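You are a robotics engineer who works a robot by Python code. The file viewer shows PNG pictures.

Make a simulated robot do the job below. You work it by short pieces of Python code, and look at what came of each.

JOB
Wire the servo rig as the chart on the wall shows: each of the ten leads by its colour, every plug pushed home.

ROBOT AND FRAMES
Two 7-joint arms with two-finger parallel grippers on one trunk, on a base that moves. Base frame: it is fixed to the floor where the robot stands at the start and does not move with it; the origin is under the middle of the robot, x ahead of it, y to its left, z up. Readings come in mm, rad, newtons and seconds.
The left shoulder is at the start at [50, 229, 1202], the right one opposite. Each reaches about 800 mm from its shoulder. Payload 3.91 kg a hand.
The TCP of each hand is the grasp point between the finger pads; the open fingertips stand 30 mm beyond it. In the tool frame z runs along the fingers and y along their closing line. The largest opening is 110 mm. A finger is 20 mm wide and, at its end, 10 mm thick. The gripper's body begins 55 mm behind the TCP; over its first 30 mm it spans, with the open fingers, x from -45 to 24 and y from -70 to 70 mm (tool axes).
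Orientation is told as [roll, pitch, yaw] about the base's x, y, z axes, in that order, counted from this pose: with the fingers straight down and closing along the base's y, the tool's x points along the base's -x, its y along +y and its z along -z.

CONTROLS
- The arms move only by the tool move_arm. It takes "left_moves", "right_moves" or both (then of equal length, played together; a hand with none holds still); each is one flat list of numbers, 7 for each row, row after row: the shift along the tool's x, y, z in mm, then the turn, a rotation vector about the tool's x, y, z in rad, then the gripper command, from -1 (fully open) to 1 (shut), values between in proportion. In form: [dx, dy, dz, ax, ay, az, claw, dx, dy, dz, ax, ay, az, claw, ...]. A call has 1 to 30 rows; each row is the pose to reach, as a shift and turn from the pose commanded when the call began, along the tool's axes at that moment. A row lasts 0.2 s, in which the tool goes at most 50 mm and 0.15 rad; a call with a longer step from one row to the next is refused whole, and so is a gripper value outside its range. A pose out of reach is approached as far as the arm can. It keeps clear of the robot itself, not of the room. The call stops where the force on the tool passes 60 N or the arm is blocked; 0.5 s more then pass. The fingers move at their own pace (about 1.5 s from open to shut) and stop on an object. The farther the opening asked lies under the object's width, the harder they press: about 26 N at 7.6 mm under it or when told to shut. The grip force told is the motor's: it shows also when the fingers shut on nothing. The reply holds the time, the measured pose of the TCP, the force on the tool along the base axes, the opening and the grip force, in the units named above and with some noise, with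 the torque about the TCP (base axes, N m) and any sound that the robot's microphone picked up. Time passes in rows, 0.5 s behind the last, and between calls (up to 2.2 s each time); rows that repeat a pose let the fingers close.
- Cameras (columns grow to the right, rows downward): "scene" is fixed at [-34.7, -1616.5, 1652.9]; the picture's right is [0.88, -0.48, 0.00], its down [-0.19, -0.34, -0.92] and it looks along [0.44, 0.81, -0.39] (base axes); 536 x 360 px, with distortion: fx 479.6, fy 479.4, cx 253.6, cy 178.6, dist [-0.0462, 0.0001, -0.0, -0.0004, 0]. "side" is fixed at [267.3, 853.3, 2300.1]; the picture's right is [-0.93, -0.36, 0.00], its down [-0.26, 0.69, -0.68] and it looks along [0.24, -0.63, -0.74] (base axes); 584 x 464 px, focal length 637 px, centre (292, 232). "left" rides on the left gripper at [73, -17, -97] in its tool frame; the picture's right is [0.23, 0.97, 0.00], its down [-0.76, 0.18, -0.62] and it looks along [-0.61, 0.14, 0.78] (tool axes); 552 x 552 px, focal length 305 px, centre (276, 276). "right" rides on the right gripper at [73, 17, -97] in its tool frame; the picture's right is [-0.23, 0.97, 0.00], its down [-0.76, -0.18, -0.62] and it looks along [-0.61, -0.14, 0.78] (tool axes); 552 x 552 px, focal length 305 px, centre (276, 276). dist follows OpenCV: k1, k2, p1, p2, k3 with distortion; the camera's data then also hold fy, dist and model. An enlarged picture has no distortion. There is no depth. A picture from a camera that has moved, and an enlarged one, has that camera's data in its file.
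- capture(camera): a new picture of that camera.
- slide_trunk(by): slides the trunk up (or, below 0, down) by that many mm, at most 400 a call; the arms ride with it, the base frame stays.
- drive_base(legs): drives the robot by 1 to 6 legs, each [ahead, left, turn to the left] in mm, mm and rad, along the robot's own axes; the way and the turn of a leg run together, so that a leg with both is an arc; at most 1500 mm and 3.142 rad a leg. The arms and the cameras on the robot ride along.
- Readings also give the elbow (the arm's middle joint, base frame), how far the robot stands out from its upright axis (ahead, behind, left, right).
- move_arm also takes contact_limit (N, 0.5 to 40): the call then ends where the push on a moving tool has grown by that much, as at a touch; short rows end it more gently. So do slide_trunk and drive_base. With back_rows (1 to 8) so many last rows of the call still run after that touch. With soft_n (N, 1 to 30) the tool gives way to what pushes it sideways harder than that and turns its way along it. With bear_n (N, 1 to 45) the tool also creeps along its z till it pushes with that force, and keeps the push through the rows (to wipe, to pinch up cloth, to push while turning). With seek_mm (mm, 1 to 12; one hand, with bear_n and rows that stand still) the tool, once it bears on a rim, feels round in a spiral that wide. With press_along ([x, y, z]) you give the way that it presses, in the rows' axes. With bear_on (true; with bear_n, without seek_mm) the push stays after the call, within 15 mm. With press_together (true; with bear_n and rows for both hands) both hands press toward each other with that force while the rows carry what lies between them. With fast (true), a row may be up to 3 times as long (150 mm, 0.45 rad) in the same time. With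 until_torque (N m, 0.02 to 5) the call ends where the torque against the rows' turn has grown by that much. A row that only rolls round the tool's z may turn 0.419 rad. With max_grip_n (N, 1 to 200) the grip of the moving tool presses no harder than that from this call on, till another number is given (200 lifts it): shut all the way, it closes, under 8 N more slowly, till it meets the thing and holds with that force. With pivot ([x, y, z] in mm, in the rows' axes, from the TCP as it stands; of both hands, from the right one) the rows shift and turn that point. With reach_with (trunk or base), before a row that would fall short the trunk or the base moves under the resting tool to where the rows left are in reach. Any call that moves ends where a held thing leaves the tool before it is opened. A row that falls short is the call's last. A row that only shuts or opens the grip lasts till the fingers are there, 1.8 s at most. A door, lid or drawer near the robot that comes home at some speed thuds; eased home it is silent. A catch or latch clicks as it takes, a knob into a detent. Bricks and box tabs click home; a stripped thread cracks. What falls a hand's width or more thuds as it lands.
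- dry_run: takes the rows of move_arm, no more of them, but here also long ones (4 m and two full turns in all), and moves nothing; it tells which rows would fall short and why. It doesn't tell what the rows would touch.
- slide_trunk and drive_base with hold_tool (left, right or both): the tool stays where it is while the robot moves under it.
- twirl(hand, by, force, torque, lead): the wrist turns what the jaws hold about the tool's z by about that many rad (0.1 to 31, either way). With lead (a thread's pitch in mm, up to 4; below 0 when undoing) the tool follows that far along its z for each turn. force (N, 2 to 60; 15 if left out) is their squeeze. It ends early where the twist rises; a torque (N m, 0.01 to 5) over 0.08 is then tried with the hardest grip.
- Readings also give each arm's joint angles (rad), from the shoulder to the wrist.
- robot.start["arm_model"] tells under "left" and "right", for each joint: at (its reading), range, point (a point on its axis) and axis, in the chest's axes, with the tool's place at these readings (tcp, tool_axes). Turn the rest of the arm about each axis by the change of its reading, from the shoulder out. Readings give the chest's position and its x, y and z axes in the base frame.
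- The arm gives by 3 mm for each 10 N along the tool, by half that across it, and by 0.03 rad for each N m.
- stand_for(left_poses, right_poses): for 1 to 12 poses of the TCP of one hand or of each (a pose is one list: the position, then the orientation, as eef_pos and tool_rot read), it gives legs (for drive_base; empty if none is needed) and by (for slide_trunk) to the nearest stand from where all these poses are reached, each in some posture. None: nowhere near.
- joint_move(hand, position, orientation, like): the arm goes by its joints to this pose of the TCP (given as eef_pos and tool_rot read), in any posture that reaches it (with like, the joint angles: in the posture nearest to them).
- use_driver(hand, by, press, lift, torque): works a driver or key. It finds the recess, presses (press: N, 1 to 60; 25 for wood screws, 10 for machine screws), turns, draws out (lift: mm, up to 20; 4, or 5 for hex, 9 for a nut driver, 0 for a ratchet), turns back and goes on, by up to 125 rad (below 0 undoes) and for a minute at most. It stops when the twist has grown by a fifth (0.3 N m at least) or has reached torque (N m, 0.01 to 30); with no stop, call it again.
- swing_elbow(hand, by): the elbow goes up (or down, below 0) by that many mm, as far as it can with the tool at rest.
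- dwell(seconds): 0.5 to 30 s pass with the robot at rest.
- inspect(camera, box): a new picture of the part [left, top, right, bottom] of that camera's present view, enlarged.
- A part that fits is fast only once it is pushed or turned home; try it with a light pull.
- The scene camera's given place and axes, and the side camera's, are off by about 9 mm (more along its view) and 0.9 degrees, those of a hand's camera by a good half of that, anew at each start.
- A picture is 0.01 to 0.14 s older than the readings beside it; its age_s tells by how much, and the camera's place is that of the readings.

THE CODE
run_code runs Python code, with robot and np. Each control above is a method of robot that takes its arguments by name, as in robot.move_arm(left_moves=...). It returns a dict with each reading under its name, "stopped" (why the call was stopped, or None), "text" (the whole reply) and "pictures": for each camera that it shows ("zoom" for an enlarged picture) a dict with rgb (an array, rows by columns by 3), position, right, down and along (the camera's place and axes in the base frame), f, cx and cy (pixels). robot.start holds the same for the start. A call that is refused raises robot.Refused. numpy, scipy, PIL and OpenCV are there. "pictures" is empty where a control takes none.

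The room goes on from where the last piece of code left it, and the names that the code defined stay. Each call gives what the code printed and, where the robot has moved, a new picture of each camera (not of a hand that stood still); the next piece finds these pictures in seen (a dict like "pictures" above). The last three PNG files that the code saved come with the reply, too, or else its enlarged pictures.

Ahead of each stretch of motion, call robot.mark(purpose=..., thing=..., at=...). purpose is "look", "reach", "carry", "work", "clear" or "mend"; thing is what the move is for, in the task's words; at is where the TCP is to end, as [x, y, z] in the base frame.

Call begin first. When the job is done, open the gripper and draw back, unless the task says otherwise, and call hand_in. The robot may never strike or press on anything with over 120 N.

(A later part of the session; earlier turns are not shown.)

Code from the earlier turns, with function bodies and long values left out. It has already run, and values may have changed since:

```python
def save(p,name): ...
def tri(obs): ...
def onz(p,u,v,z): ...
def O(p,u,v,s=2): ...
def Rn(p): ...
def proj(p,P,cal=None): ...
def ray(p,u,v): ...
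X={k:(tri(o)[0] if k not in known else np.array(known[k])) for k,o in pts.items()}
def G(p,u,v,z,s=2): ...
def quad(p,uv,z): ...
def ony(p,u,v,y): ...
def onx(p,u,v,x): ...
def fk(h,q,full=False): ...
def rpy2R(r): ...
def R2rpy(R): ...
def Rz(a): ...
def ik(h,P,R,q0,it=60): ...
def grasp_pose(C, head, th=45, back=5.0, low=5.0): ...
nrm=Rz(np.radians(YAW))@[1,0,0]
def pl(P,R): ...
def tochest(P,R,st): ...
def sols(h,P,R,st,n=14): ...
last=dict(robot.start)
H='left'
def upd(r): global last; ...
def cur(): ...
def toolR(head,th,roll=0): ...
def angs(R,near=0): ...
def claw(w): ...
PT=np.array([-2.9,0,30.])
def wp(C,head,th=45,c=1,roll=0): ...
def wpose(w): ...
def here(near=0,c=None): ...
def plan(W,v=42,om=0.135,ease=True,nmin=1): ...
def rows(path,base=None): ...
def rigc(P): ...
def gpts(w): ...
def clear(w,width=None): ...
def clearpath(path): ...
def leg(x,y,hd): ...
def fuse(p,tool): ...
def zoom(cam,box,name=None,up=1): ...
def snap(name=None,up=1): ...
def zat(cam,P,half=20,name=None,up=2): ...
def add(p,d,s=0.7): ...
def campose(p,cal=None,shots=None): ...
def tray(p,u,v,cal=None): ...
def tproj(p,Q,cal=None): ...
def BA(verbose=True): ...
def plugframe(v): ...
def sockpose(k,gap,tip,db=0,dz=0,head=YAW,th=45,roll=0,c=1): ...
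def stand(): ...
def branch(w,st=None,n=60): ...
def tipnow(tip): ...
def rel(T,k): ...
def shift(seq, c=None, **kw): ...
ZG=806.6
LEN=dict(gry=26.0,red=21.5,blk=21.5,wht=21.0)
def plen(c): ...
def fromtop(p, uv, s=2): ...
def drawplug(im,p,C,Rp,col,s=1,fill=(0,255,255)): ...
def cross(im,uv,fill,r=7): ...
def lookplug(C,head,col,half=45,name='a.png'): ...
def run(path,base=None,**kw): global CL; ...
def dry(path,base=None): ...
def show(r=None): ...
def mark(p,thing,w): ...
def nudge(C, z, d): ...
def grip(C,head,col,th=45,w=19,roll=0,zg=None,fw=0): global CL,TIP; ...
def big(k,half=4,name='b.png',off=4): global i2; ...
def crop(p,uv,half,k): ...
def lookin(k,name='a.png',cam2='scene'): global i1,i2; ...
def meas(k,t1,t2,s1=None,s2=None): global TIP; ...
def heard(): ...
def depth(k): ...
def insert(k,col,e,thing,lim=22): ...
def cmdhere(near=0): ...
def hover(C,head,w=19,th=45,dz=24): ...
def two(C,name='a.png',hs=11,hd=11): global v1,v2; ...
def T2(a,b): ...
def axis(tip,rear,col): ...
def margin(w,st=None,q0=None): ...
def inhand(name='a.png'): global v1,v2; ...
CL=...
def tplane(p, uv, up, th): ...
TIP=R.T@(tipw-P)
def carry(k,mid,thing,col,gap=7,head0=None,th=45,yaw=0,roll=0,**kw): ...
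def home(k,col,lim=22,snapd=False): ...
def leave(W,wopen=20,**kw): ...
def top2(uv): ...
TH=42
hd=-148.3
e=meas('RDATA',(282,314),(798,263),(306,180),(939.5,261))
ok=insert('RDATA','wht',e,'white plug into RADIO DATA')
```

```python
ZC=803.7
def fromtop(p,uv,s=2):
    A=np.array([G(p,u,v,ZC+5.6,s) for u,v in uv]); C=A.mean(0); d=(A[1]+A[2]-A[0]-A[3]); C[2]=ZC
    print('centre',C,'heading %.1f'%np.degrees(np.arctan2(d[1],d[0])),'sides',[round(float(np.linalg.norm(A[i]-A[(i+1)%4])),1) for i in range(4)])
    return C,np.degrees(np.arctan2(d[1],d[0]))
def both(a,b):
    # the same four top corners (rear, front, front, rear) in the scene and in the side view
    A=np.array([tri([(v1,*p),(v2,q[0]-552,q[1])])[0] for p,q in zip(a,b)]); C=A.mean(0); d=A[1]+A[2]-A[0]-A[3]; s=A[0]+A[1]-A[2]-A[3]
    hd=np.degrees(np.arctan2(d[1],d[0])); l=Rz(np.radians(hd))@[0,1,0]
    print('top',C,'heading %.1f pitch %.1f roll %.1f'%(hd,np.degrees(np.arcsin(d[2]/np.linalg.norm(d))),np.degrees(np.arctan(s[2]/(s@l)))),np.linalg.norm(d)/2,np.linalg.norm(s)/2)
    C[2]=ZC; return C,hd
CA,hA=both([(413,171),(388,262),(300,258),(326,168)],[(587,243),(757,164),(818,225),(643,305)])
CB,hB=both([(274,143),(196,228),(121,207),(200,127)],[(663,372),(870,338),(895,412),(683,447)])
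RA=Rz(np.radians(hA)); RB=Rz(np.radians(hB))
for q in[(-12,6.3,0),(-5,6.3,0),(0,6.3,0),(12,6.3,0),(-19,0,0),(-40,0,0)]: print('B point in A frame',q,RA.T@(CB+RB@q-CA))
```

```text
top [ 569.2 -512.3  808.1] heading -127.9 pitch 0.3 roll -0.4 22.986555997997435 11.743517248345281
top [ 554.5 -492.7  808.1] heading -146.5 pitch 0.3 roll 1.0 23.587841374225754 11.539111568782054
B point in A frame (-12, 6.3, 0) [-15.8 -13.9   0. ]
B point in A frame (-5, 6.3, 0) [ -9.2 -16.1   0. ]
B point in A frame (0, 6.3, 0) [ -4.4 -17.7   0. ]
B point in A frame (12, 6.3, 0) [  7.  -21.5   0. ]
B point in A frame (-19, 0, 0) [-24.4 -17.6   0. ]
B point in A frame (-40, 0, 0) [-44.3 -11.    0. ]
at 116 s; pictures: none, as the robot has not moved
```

```python
def leave(W,wopen=20,up=20,**kw):
    wc,Fn=cmdhere(0); w0=here(0); w0[4]=wc[4]; o=claw(wopen)
    a=w0.copy(); b=w0.copy(); b[6]=o; c=b.copy(); c[:3]+=-12*nrm+[0,0,up]
    return np.vstack([[a,b],plan([b,c]+W,**kw)]),wpose(wc)
C=CA; hd=hA; f=Rz(np.radians(hd))@[1,0,0]; l=Rz(np.radians(hd))@[0,1,0]
path,base=leave([wp([700,-250,925],-45,32,claw(19)),wp([590,-470,870],-112,42,claw(19)),hover(C+8*f+2*l,hd,19,45,24)],v=38,om=0.13)
if dry(path,base):
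    mark('reach','orange lead, first plug',hover(C,hd,dz=0)); run(path,base); z=lookplug(C,hd,'org')
```

```text
22 rows {'rig': (4.4, 1), 'servos': (41.2, 1), 'stop': (125.1, 21), 'button': (144.6, 21), 'table': (27.1, 21), 'wall': (237.4, 1)} 
 every row is in reach
t 121.0 | pt [ 564.3 -521.9  832. ] ang [-128.    45.2   -0.5] F [0.0, 0.5, -0.1] w 20.0 q [1.23, 0.7, -1.56, 1.3, -1.13, 0.7, -0.93] elb [666.0, -114.0, 1073.0]
at 121 s; pictures: scene, left, side, a.png
```

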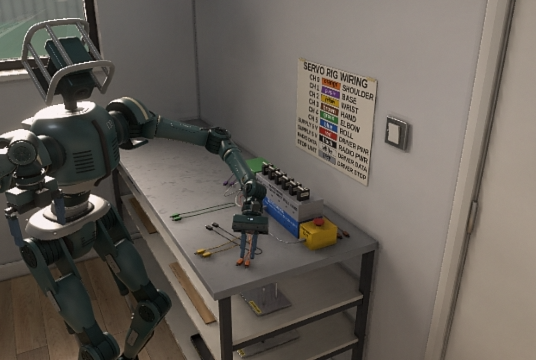

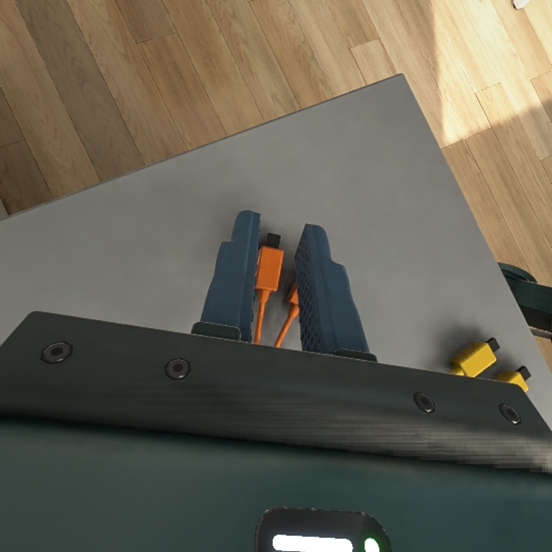

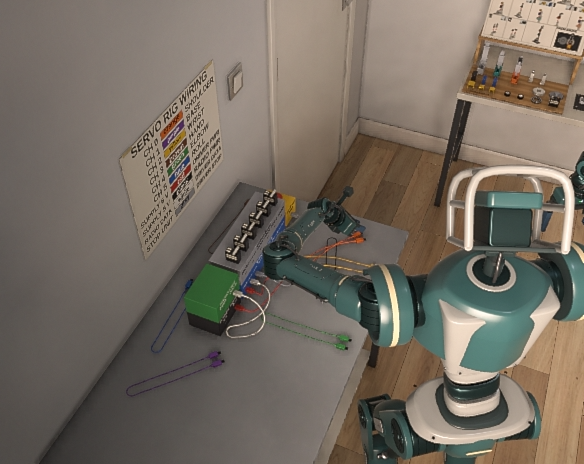

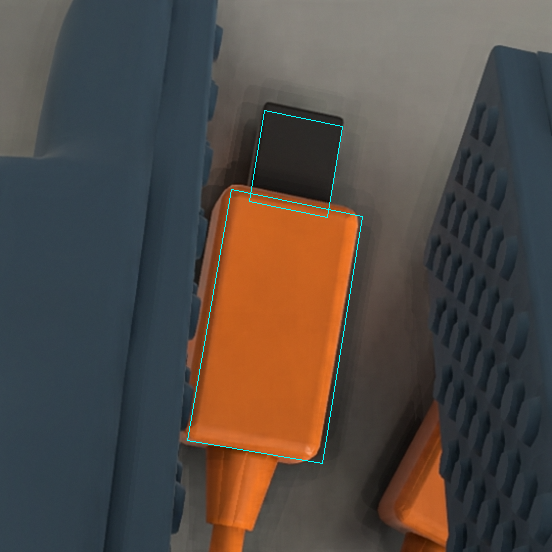

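```python
LEN.update(org=21.5,pur=21.5,yel=21.5,grn=21.5,blu=21.5,brn=21.5)
def shut(C,head,col):
    global CL,TIP
    f=Rz(np.radians(head))@[1,0,0]
    r=upd(robot.move_arm(**{H+'_moves':[0,0,0,0,0,0,1]})); CL=1.; show()
    P,R=snap()['fused']; TIP=R.T@(C+plen(col)*f+[0,0,-0.3]-P); TIP[1]=0.2
    print('tip from PT',plugframe(TIP-PT)); return 10.5<last[H+'_gripper_width']<13
def grip(C,head,col,th=45,w=19,roll=0,zg=None,fw=0,side=0,enter=0):
    f=Rz(np.radians(head))@[1,0,0]; l=Rz(np.radians(head))@[0,1,0]; w0=here(head)
    w1=wp([*(C+fw*f+side*l)[:2],zg or ZG],head,th,CL if w is None else claw(w),roll); we=w1.copy(); we[:3]+=enter*f; wm=we.copy(); wm[2]=max(w1[2]+12,w0[2]-9)
    r=run(plan([w0,wm]+([we] if enter else [])+[w1],v=6,ease=False),contact_limit=4)
    return False if r['stopped'] else shut(C,head,col)
C=nudge(C,z,[-4,-5])
if grip(C,hd,'org',side=2.3,enter=8):
    carry('CH0',[wp([630,-440,872],-85,36),wp([705,-310,868],-28,35)],'orange lead to CH 0','org',head0=hd,gap=8)
```

```text
t 122.7 | pt [ 571.  -512.4  806.3] ang [-127.9   45.     0.1] F [-0.1, 0.7, 1.0] w 20.0 q [1.17, 0.7, -1.55, 1.27, -1.12, 0.68, -1.0] elb [666.0, -109.0, 1062.0]
t 123.2 | pt [ 570.1 -512.6  806.1] ang [-127.9   45.     0.1] F [0.6, 0.0, -0.9] w 11.8 q [1.17, 0.7, -1.55, 1.27, -1.12, 0.68, -1.0] elb [664.0, -107.0, 1063.0]
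tip from PT [22.9 -0.2 -2.4]
22 rows {'rig': (21.8, 21), 'servos': (38.8, 21), 'stop': (120.0, 0), 'button': (141.8, 0), 'table': (14.4, 0), 'wall': (254.8, 21)} 
 every row is in reach
t 128.0 | pt [ 772.4 -270.   824.7] ang [-2.4 44.9  0.4] F [1.1, 0.4, 0.2] w 11.8 q [1.34, 1.08, -1.87, 1.89, -2.59, 1.48, 2.1] elb [698.0, -9.0, 1113.0]
tip rel socket [-6.   0.5 -0.2]
tip px [271.  267.5] [853.7 270.7] socket px [292.1 187.1] [940.3 250.5]
at 128 s; pictures: scene, left, side, a.png
```

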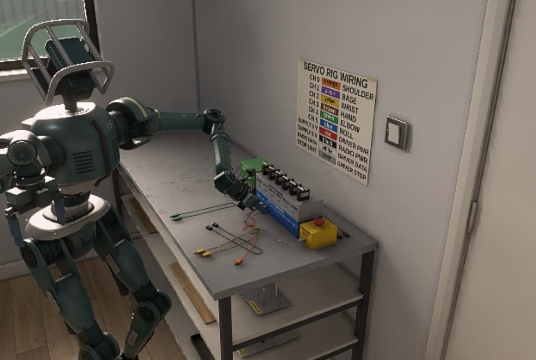

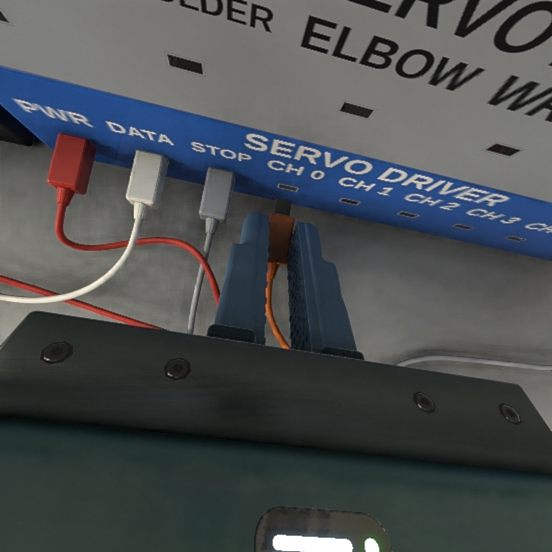

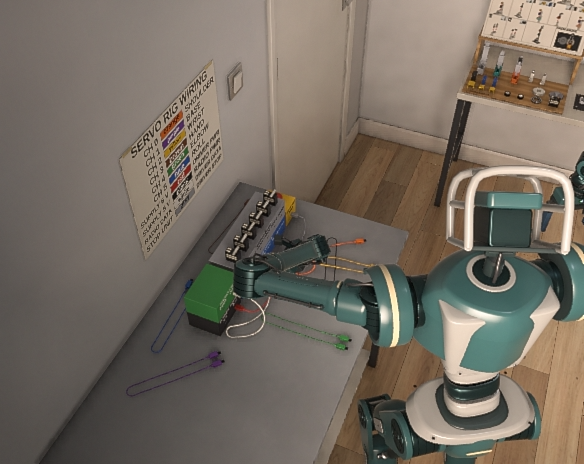

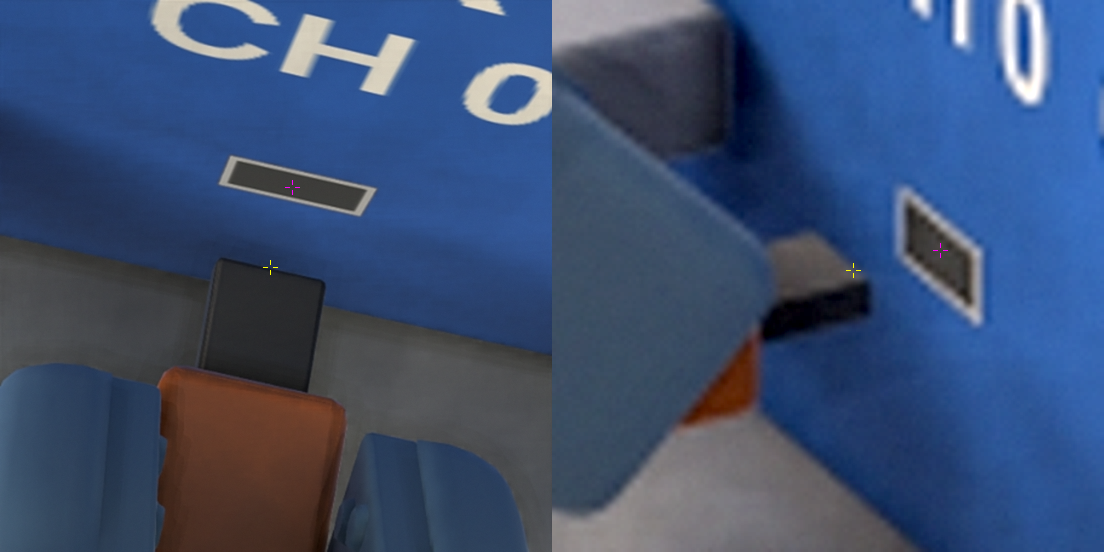

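```python
def insert(k,col,e,thing,lim=21):
    L=plen(col)-12; g=-e[0]
    mark('work',thing,sockpose(k,-L,TIP))
    d0=max(0,min(g-2,3)); seq=[(d0*0.6,-e[1],-e[2])]+[(d,-e[1],-e[2]) for d in np.arange(d0+1,g+L+4,2)]
    shift(seq,contact_limit=8); snapd=bool(heard()); d=depth(k); print('depth',d)
    if d[0]<2.5: print('NOT IN'); return False
    return home(k,col,13 if snapd else lim,snapd)
e=meas('CH0',(271,274),(839.5,273),(297.5,186),(939.5,255))
ok=insert('CH0','org',e,'orange plug into CH 0'); print(ok)
z=zat(H,X['CH0']-10*nrm,45,'a.png',1); zs=zoom('scene',[190,205,290,275],'b.png',2)
```

```text
offset [-6.7  0.8 -0. ] [0.2, 0.2] [0.2, 0.2] socket dev [-0.  -0.3 -0.1] tip from PT [22.2  0.1 -2.2] was [22.9 -0.2 -2.4]
t 130.6 | pt [ 784.8 -273.2  824.8] ang [-2.5 45.1  0.2] F [2.0, -0.1, 1.0] w 11.8 q [1.34, 1.08, -1.86, 1.85, -2.59, 1.45, 2.07] elb [699.0, -8.0, 1114.0]
  > stopped in row 10 (left hand): the force on the tool changed by as much as was asked; the commanded pose now l
depth [ 5.8 -0.3  0.2]
t 133.0 | pt [ 790.  -272.1  823.6] ang [-2.8 44.3 -0. ] F [-4.1, 1.3, 2.6] w 11.8 q [1.33, 1.09, -1.84, 1.84, -2.58, 1.43, 2.05] elb [698.0, -3.0, 1113.0]
  > heard: snap
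  > stopped in row 10 (left hand): the force on the tool changed by as much as was asked; the commanded pose now l
depth [10.2  0.4 -1.2] snap True
t 133.6 | pt [ 788.7 -273.   823.5] ang [-2.1 45.4  0.2] F [6.0, -0.3, 0.8] w 11.8 q [1.32, 1.08, -1.84, 1.84, -2.6, 1.45, 2.07] elb [698.0, -6.0, 1111.0]
pull 5.4 N [ 9.5 -0.5 -0.6]
True
at 134 s; pictures: scene, left, side, a.png, b.png
```

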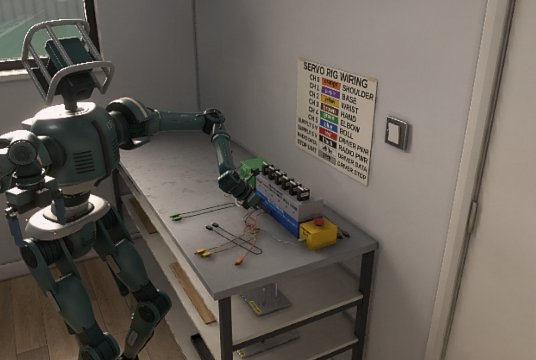

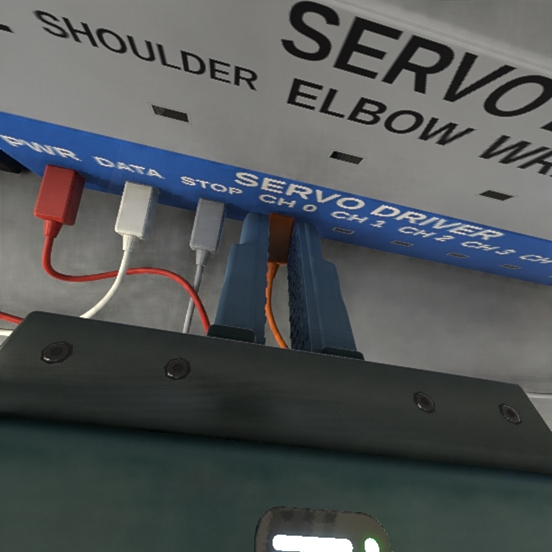

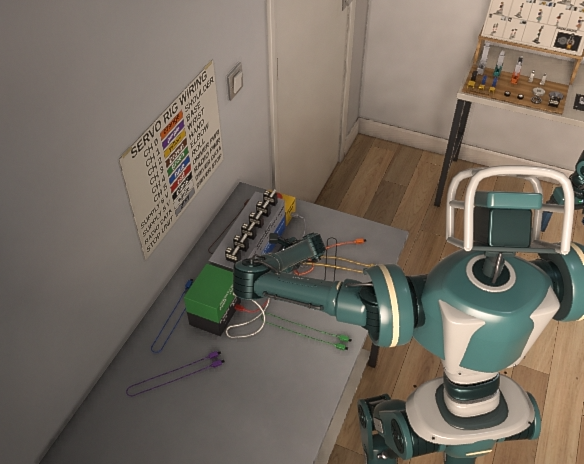

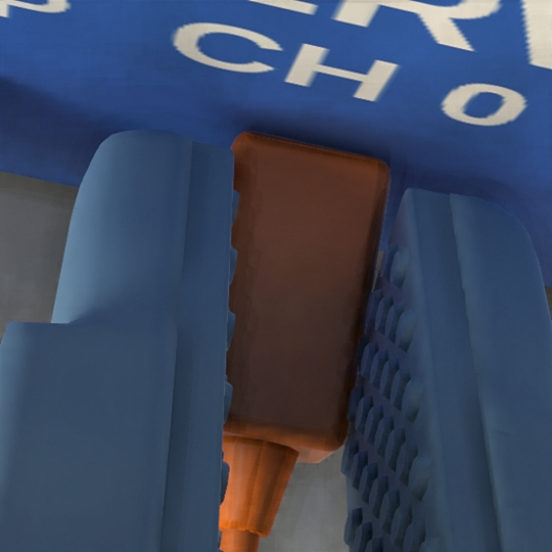

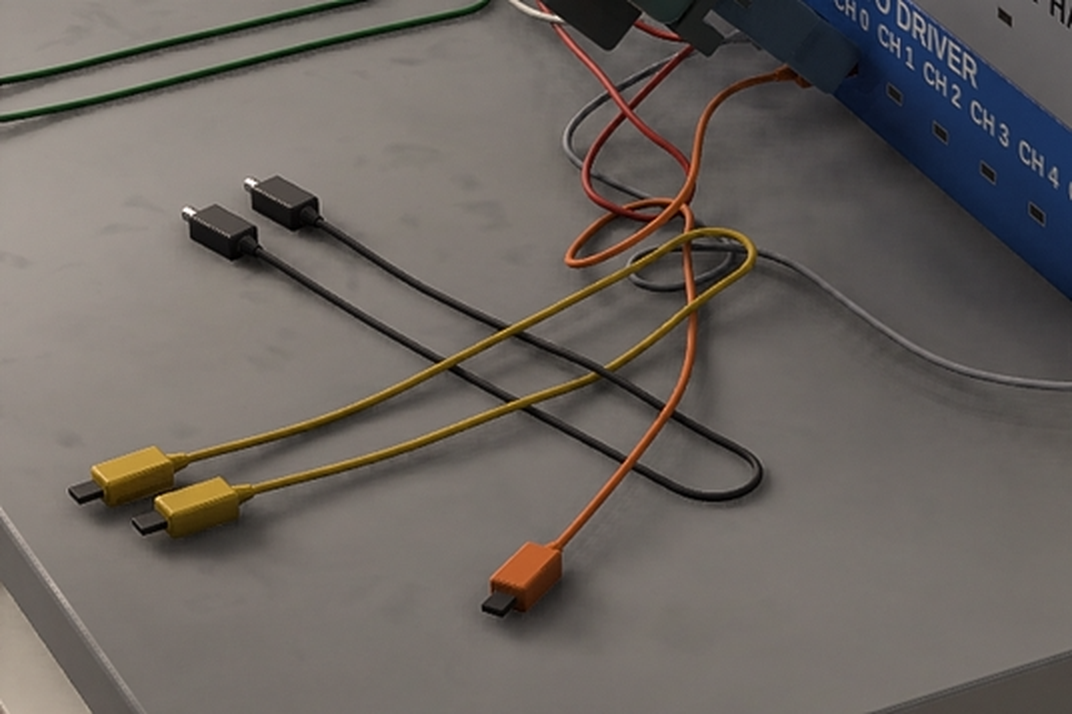

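```python
C,hd=fromtop(zs,[(157,446),(92,465),(108,484),(173,464)]); C1,hd1=fromtop(zs,[(224,476),(156,496),(172,517),(240,496)])
if hd>0: hd-=360
path,base=leave([wp([690,-300,880],-50,30,claw(19)),wp([540,-360,872],-140,36,claw(19)),hover(C,hd,19,45,26)],v=38,om=0.135)
if dry(path,base):
    mark('reach','yellow lead, first plug',hover(C,hd,dz=0)); run(path,base); z=lookplug(C,hd,'yel')
```

```text
centre [ 470.  -376.4  803.7] heading -179.5 sides [22.6, 12.9, 22.7, 12.4]
centre [ 480.5 -403.8  803.7] heading -179.8 sides [23.5, 13.6, 23.6, 13.2]
28 rows {'rig': (3.3, 1), 'servos': (20.3, 1), 'stop': (154.0, 0), 'button': (181.1, 0), 'table': (19.9, 1), 'wall': (236.3, 1)} 
 every row is in reach
t 139.9 | pt [ 467.2 -374.   833.4] ang [-179.9   45.3    0. ] F [-0.9, -0.3, -0.9] w 20.0 q [1.28, 0.77, -1.68, 1.52, -0.93, 1.16, -1.62] elb [678.0, -96.0, 1088.0]
at 140 s; pictures: scene, left, side, a.png
```

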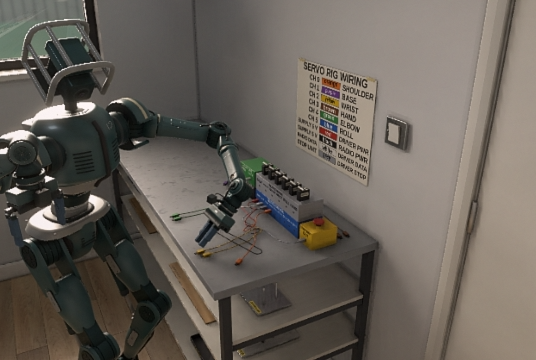

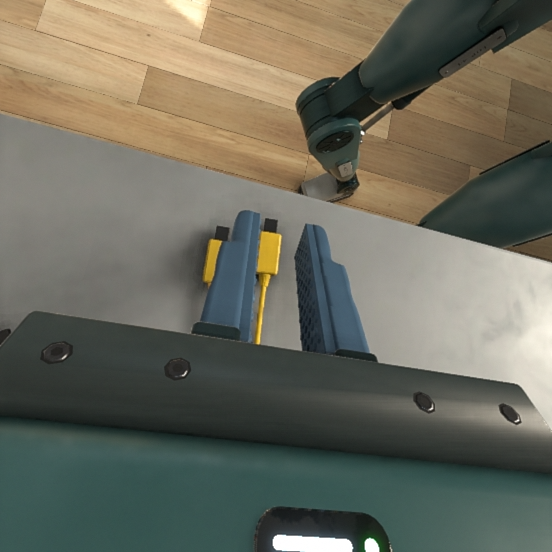

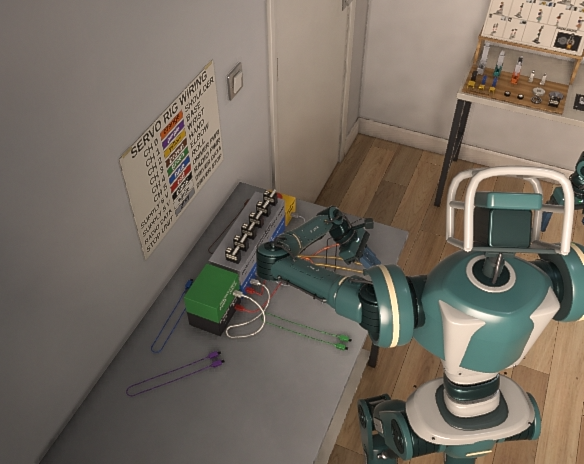

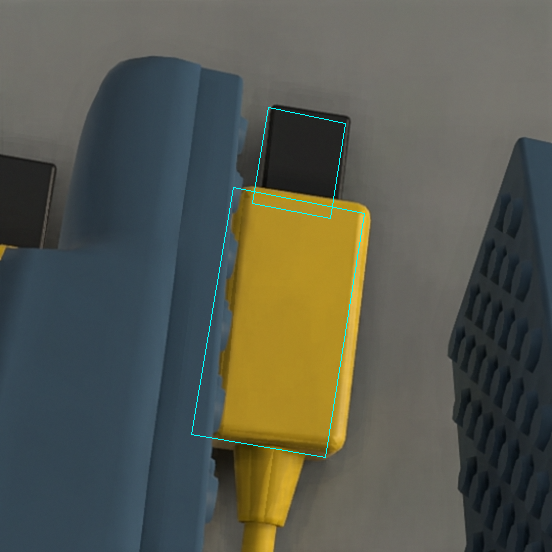

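```python
C=nudge(C,z,[10,-3]); hd=-177
if grip(C,hd,'yel',w=None):
    carry('CH2',[wp([560,-400,872],-120,35),wp([690,-380,872],-40,33)],'yellow lead to CH 2','yel',head0=hd,gap=8,om=0.135)
```

```text
t 141.3 | pt [ 470.8 -376.2  808.3] ang [-176.9   44.9    0.2] F [0.0, 0.1, 0.5] w 20.0 q [1.23, 0.77, -1.68, 1.5, -0.95, 1.09, -1.62] elb [674.0, -93.0, 1076.0]
t 141.9 | pt [ 470.7 -376.1  808.3] ang [-176.9   44.9    0.2] F [-0.7, 0.5, -0.4] w 12.1 q [1.23, 0.77, -1.68, 1.5, -0.95, 1.09, -1.62] elb [674.0, -93.0, 1076.0]
tip from PT [22.1 -0.2 -4.6]
27 rows {'rig': (20.9, 26), 'servos': (37.9, 26), 'stop': (111.0, 26), 'button': (139.0, 26), 'table': (16.7, 0), 'wall': (253.9, 26)} 
 every row is in reach
t 147.7 | pt [ 767.4 -338.   826.3] ang [-2.4 45.2  0.1] F [-0.7, 0.4, -0.1] w 12.1 q [1.36, 0.87, -1.85, 1.69, -2.51, 1.49, 2.08] elb [689.0, -68.0, 1109.0]
tip rel socket [-9.3 -1.1 -0.2]
tip px [292.5 317.7] [819.3 291. ] socket px [298.8 189.5] [942.  246.5]
at 148 s; pictures: scene, left, side, a.png
```

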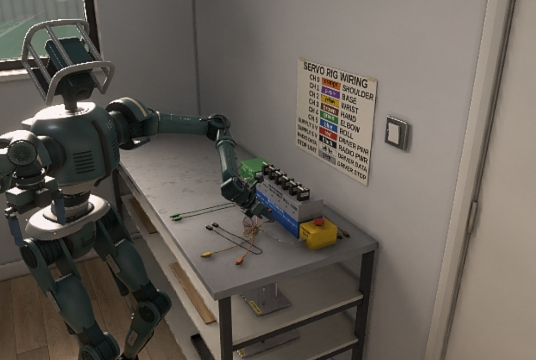

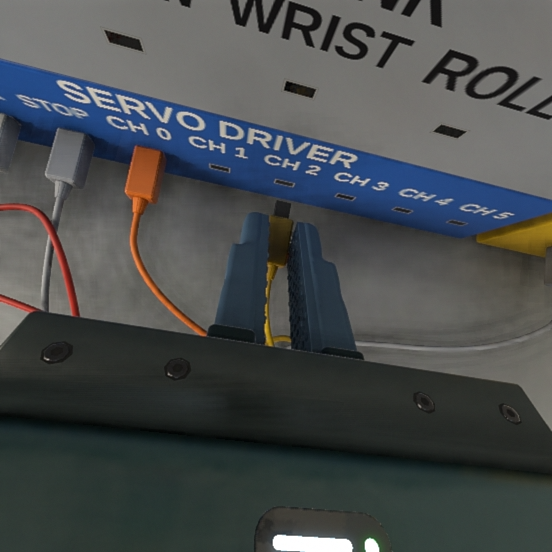

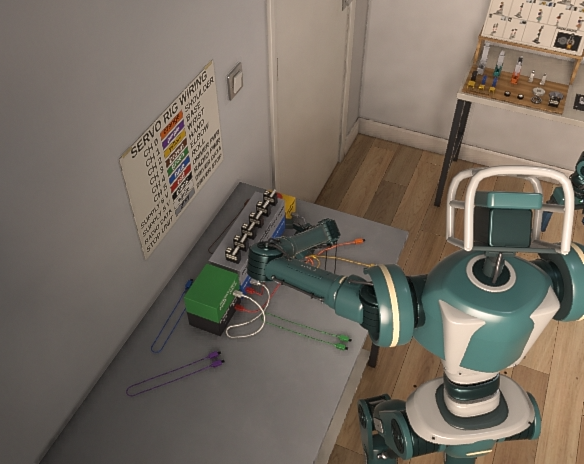

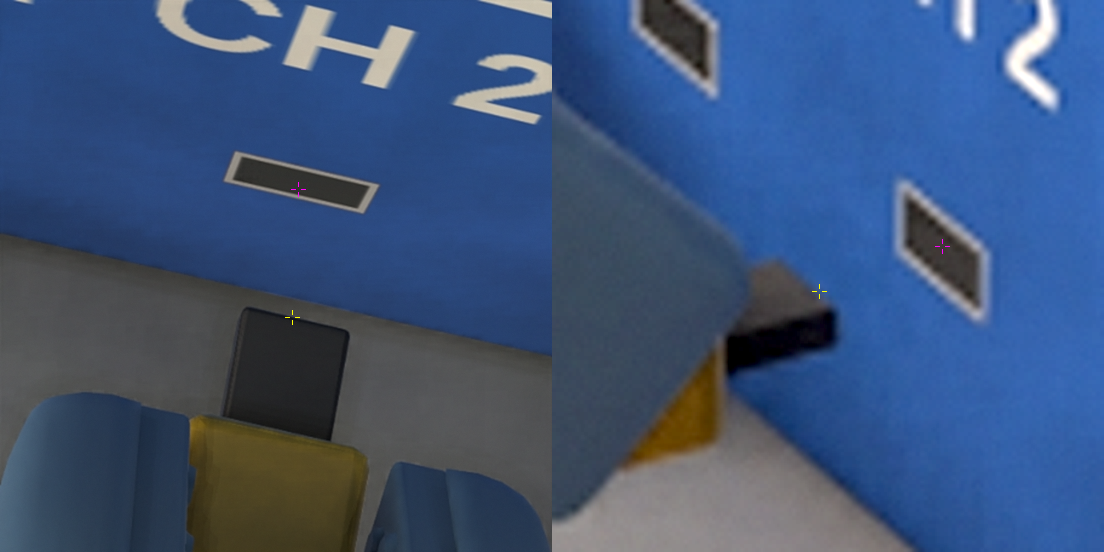

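```python
e=meas('CH2',(295,323),(806,301),(300.5,183),(942,251.5))
ok=insert('CH2','yel',e,'yellow plug into CH 2'); print(ok)
z=zat(H,X['CH2']-10*nrm,45,'a.png',1); zs=zoom('scene',[190,205,290,275],'b.png',2)
```

```text
offset [-10.2  -1.3  -0.2] [0.4, 0.4] [0.3, 0.3] socket dev [ 0.3  0.  -0.3] tip from PT [21.2 -0.4 -4.6] was [22.1 -0.2 -4.6]
t 150.5 | pt [ 783.8 -338.1  825.6] ang [-2.6 44.7 -0. ] F [1.6, -0.4, -0.4] w 12.1 q [1.4, 0.89, -1.88, 1.66, -2.49, 1.44, 2.05] elb [693.0, -66.0, 1114.0]
  > stopped in row 11 (left hand): the force on the tool changed by as much as was asked; the commanded pose now l
depth [ 6.3 -0.4 -0.6]
t 152.9 | pt [ 785.3 -338.7  826.7] ang [-2.7 44.  -0.1] F [-4.6, 1.0, 0.6] w 12.0 q [1.39, 0.9, -1.87, 1.65, -2.48, 1.42, 2.02] elb [690.0, -64.0, 1112.0]
  > heard: snap
  > stopped in row 10 (left hand): the force on the tool changed by as much as was asked; the commanded pose now l
depth [ 8.6 -1.  -0.8] snap True
t 153.4 | pt [ 786.1 -338.8  826.2] ang [-2.4 45.3 -0.3] F [4.9, -3.0, -1.8] w 12.0 q [1.39, 0.89, -1.87, 1.66, -2.51, 1.44, 2.05] elb [693.0, -64.0, 1111.0]
pull 4.4 N [ 9.  -0.4 -0.3]
True
at 153 s; pictures: scene, left, side, a.png, b.png
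```

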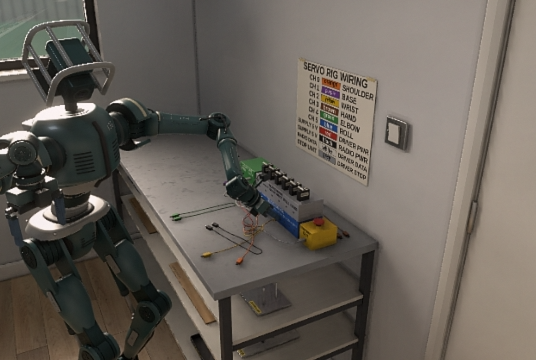

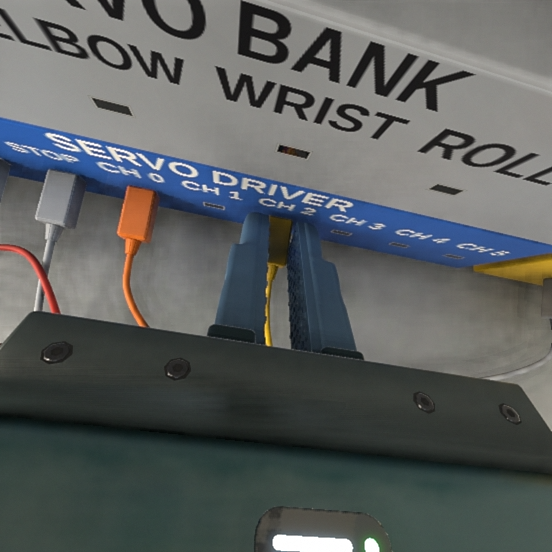

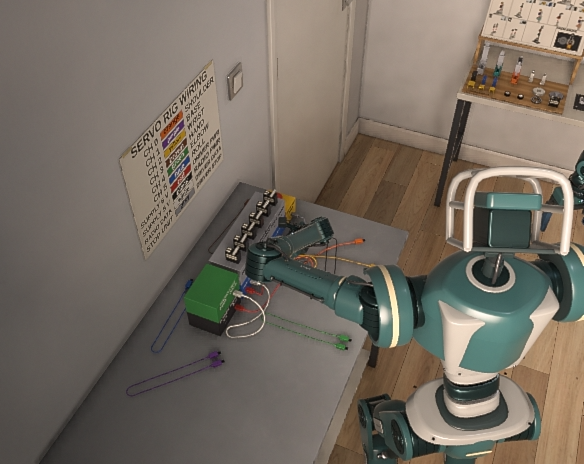

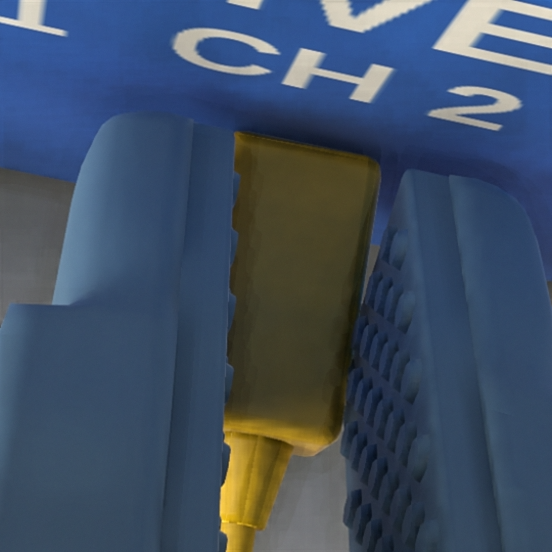

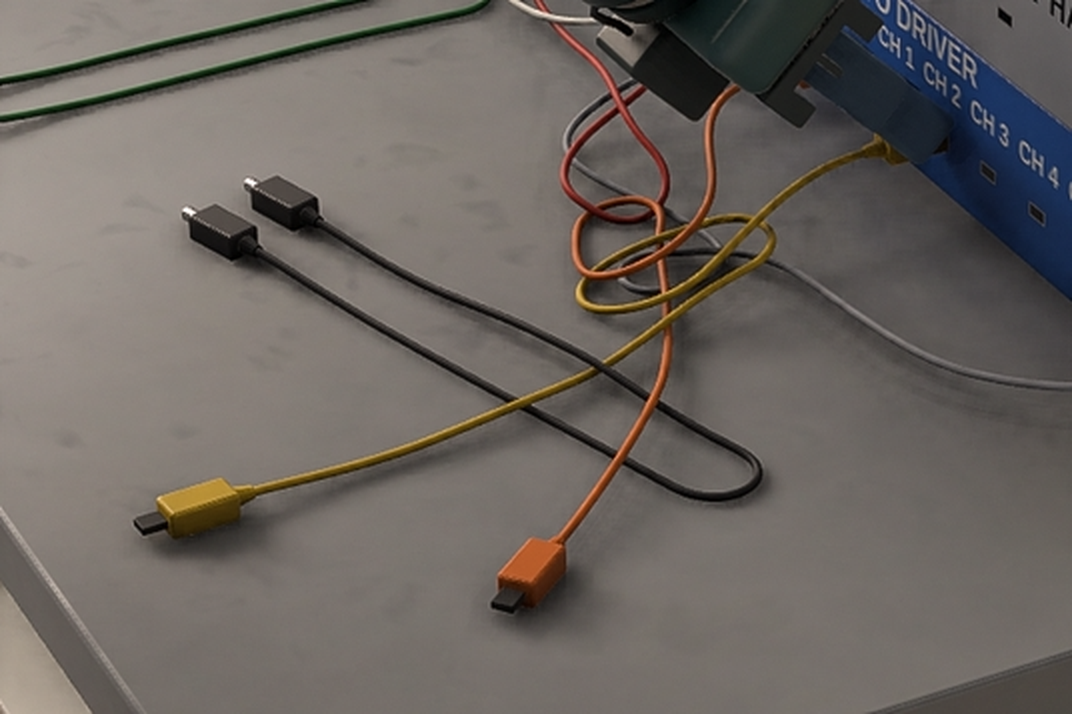

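```python
C,hd=fromtop(zs,[(224,478),(157,497),(172,517),(240,497)]); hd=-177.5
path,base=leave([wp([690,-350,882],-50,30,claw(20)),wp([545,-395,872],-140,36,claw(20)),hover(C,hd,20,45,24)],v=38,om=0.135)
if dry(path,base):
    mark('reach','yellow lead, second plug',hover(C,hd,dz=0)); run(path,base); z=lookplug(C,hd,'yel')
```

```text
centre [ 480.3 -404.4  803.7] heading 179.1 sides [23.0, 12.9, 23.3, 12.6]
28 rows {'rig': (3.2, 1), 'servos': (20.2, 1), 'stop': (100.1, 0), 'button': (126.8, 0), 'table': (22.6, 1), 'wall': (236.2, 1)} 
 every row is in reach
t 159.6 | pt [ 478.8 -404.5  831. ] ang [-177.6   45.4   -0.2] F [-0.1, 0.4, 0.4] w 19.6 q [1.27, 0.7, -1.65, 1.39, -0.92, 1.19, -1.62] elb [670.0, -114.0, 1080.0]
at 160 s; pictures: scene, left, side, a.png
```

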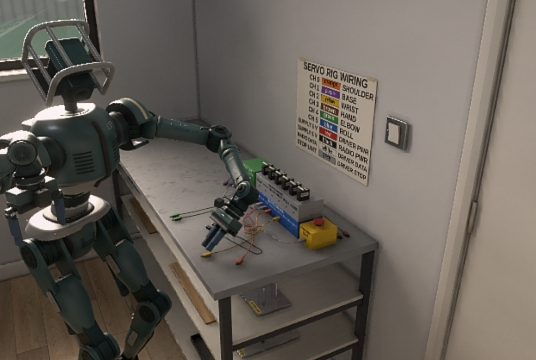

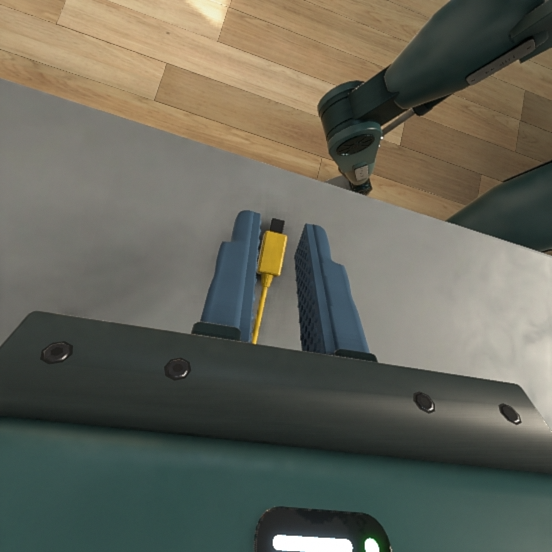

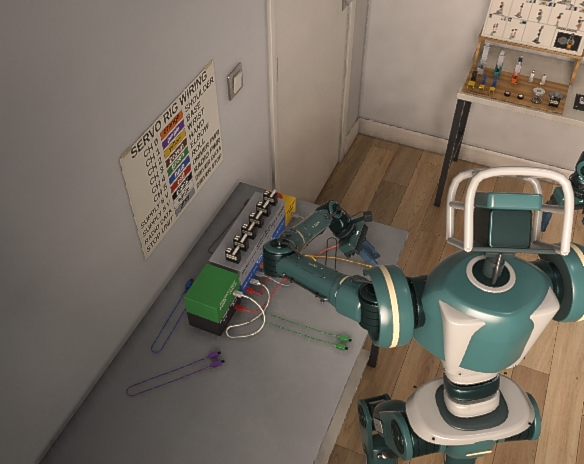

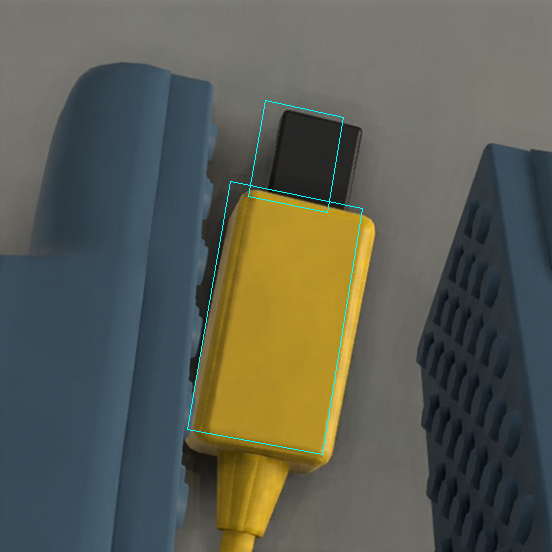

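```python
C=nudge(C,z,[12,10]); hd=-178.5
if grip(C,hd,'yel',w=None,fw=-0.7):
    carry('WRIST',[wp([560,-415,868],-122,35),wp([690,-380,900],-42,33)],'yellow lead to WRIST','yel',head0=hd,gap=8,om=0.135)
```

```text
t 161.1 | pt [ 482.  -400.9  806.5] ang [-178.4   44.5   -0. ] F [-0.1, 0.1, 0.1] w 19.6 q [1.23, 0.68, -1.65, 1.34, -0.94, 1.18, -1.67] elb [666.0, -115.0, 1067.0]
t 161.9 | pt [ 482.  -400.9  806. ] ang [-178.4   44.5   -0. ] F [-0.3, -0.3, -0.1] w 11.9 q [1.23, 0.68, -1.65, 1.34, -0.94, 1.18, -1.67] elb [665.0, -118.0, 1069.0]
tip from PT [22.5 -0.2 -2.4]
27 rows {'rig': (21.2, 26), 'servos': (38.2, 26), 'stop': (126.0, 21), 'button': (151.8, 26), 'table': (14.5, 0), 'wall': (254.2, 26)} 
 every row is in reach
t 167.8 | pt [ 768.6 -330.1  890.2] ang [-2.6 45.   0.3] F [-0.7, -0.3, -0.9] w 12.0 q [1.56, 0.94, -1.91, 1.82, -2.4, 1.56, 2.03] elb [695.0, -52.0, 1145.0]
tip rel socket [-8.4 -0.6  0.2]
tip px [284.8 302. ] [827.7 282.2] socket px [294.6 187.1] [943.3 251.3]
at 168 s; pictures: scene, left, side, a.png
```

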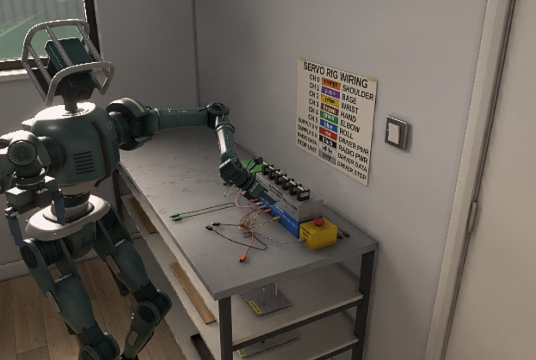

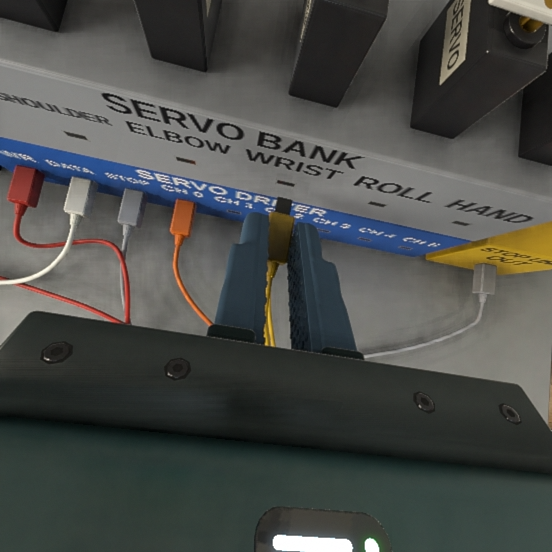

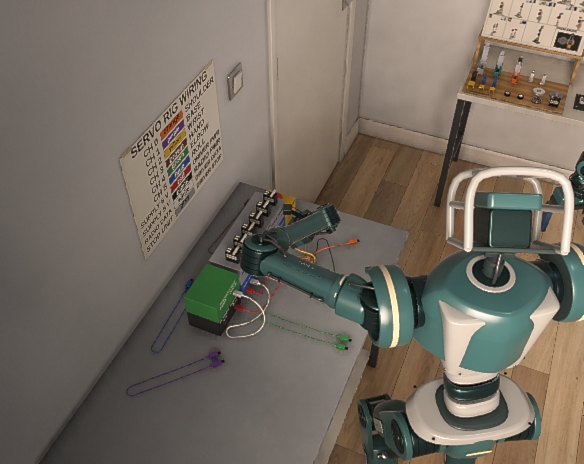

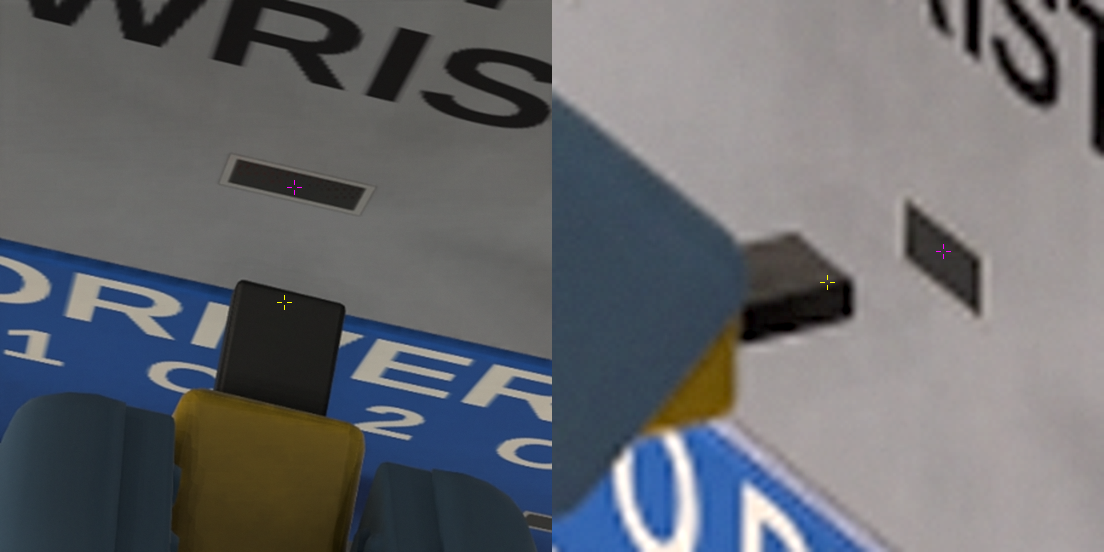

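```python
e=meas('WRIST',(291,297),(823.5,274),(297,185),(942.5,258))
ok=insert('WRIST','yel',e,'yellow plug into WRIST'); print(ok)
z=zat(H,X['WRIST']-10*nrm,45,'a.png',1); zs=zoom('scene',[190,205,290,275],'b.png',2); two(np.array([578,-490,804]),'c.png',16,16)
```

```text
offset [-8.6 -0.7  1.3] [0.3, 0.3] [0.2, 0.2] socket dev [ 0.1 -0.1 -0.3] tip from PT [22.3 -0.3 -1.3] was [22.5 -0.2 -2.4]
t 170.4 | pt [ 783.  -329.7  889.8] ang [-2.3 44.7  0.4] F [2.2, -0.4, 0.0] w 12.0 q [1.56, 0.95, -1.9, 1.78, -2.4, 1.52, 1.99] elb [699.0, -51.0, 1150.0]
  > stopped in row 11 (left hand): the force on the tool changed by as much as was asked; the commanded pose now l
depth [ 6.4 -0.2  0.9]
t 172.8 | pt [ 786.2 -329.5  889.5] ang [-2.6 44.3  0.1] F [-3.4, 0.7, 1.4] w 11.9 q [1.55, 0.96, -1.89, 1.77, -2.39, 1.51, 1.97] elb [698.0, -48.0, 1145.0]
  > heard: snap
  > stopped in row 9 (left hand): the force on the tool changed by as much as was asked; the commanded pose now li
depth [ 8.8 -0.4 -0.3] snap True
t 173.4 | pt [ 786.2 -329.5  889.2] ang [-2.6 45.  -0.3] F [2.7, -1.9, 1.5] w 11.9 q [1.55, 0.96, -1.89, 1.78, -2.41, 1.51, 1.99] elb [698.0, -46.0, 1146.0]
pull 2.2 N [9.4 0.1 0. ]
True
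at 173 s; pictures: scene, left, side, a.png, b.png, c.png
```

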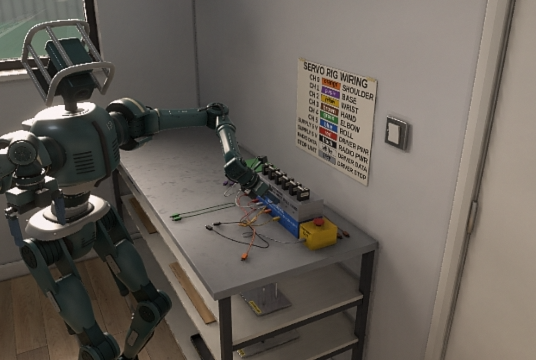

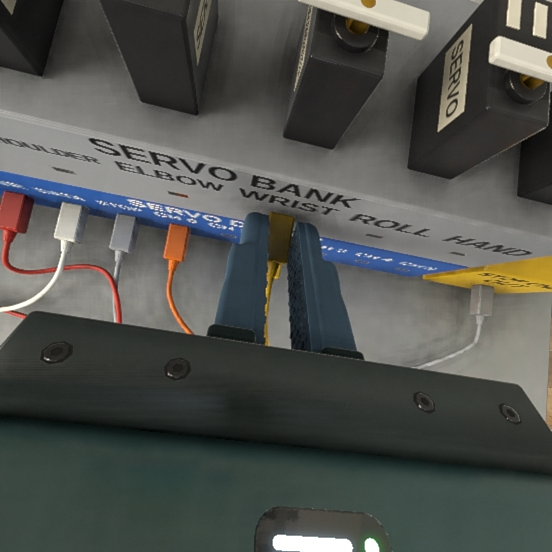

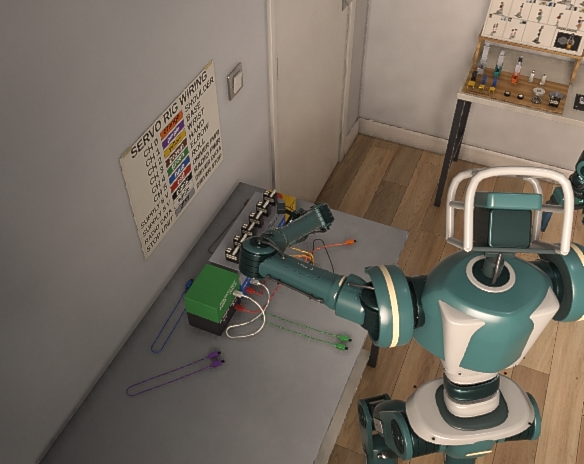

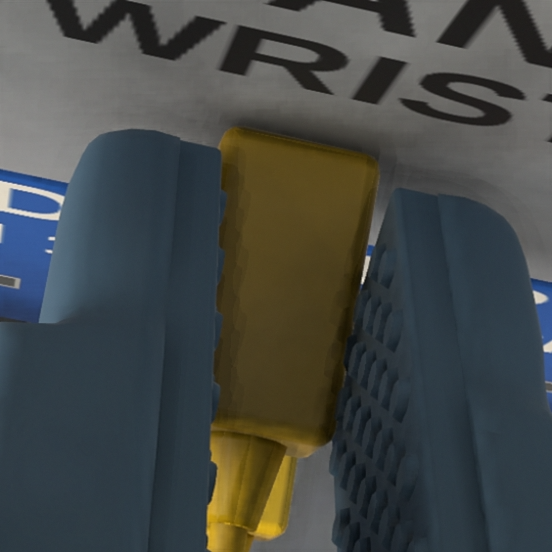

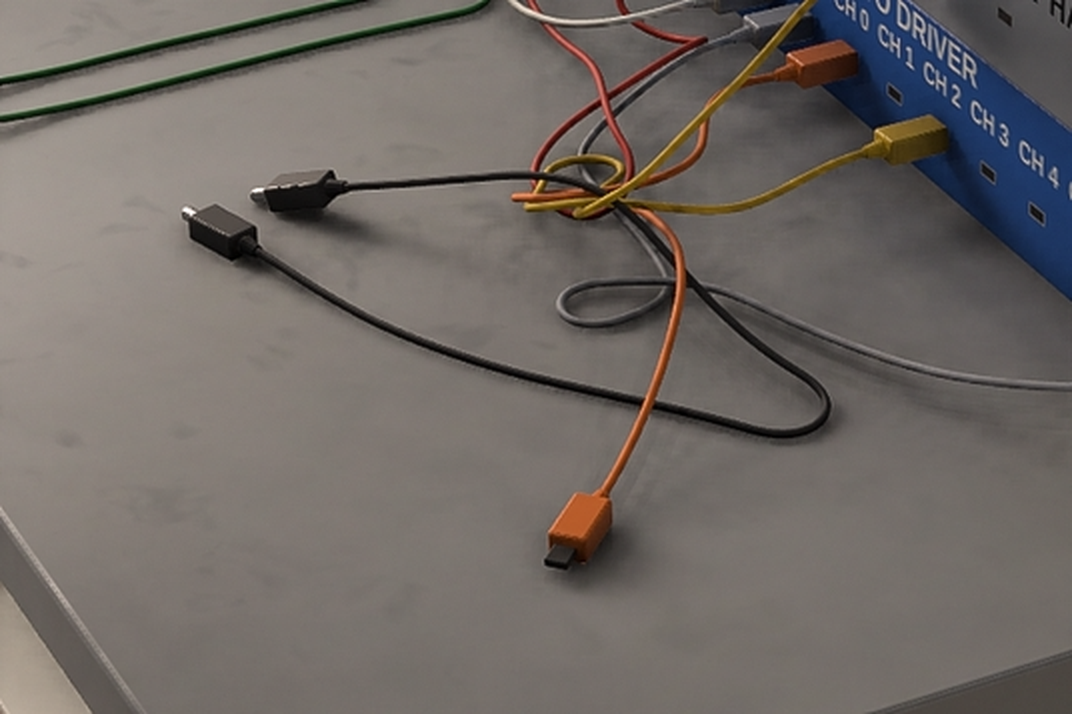

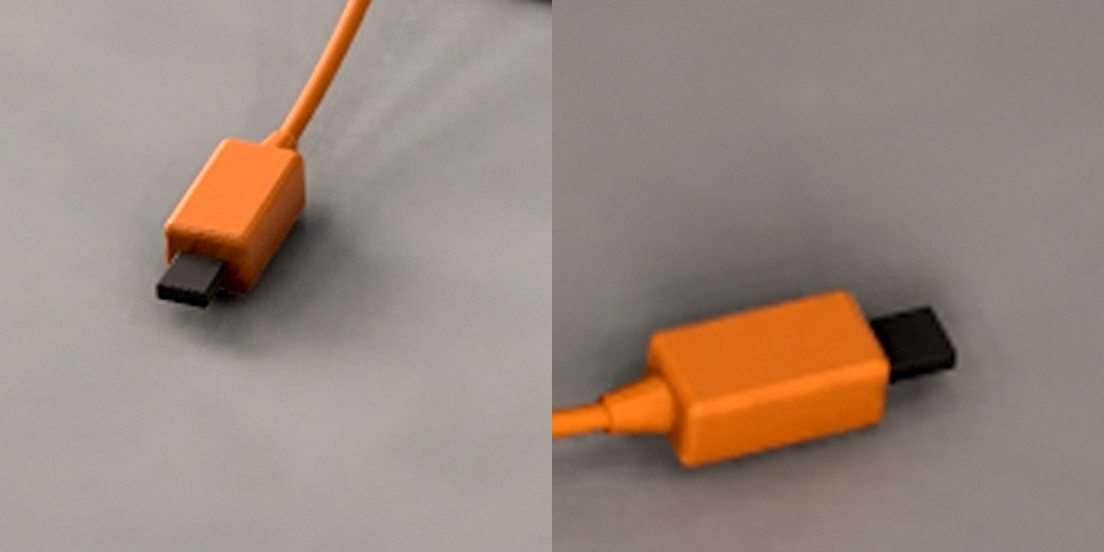

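```python
C,hd=both([(303,153),(245,240),(166,228),(224,139)],[(650,337),(848,291),(888,363),(685,410)])
path,base=leave([wp([700,-380,925],-50,32,claw(20)),wp([600,-460,878],-122,40,claw(20)),hover(C,hd,20,45,24)],v=36,om=0.135)
if dry(path,base):
    mark('reach','orange lead, second plug',hover(C,hd,dz=0)); run(path,base); z=lookplug(C,hd,'org')
```

```text
top [ 580.1 -473.4  808.4] heading -139.9 pitch -1.8 roll 0.3 23.41827638560576 11.674734867352562
23 rows {'rig': (3.5, 1), 'servos': (20.5, 1), 'stop': (106.7, 22), 'button': (131.1, 22), 'table': (27.1, 22), 'wall': (236.5, 1)} 
 every row is in reach
t 178.7 | pt [ 578.5 -474.5  829.7] ang [-139.8   44.9   -0.3] F [-0.7, -0.6, 0.4] w 20.1 q [1.24, 0.78, -1.58, 1.29, -0.95, 0.87, -1.25] elb [680.0, -91.0, 1079.0]
at 179 s; pictures: scene, left, side, a.png
```

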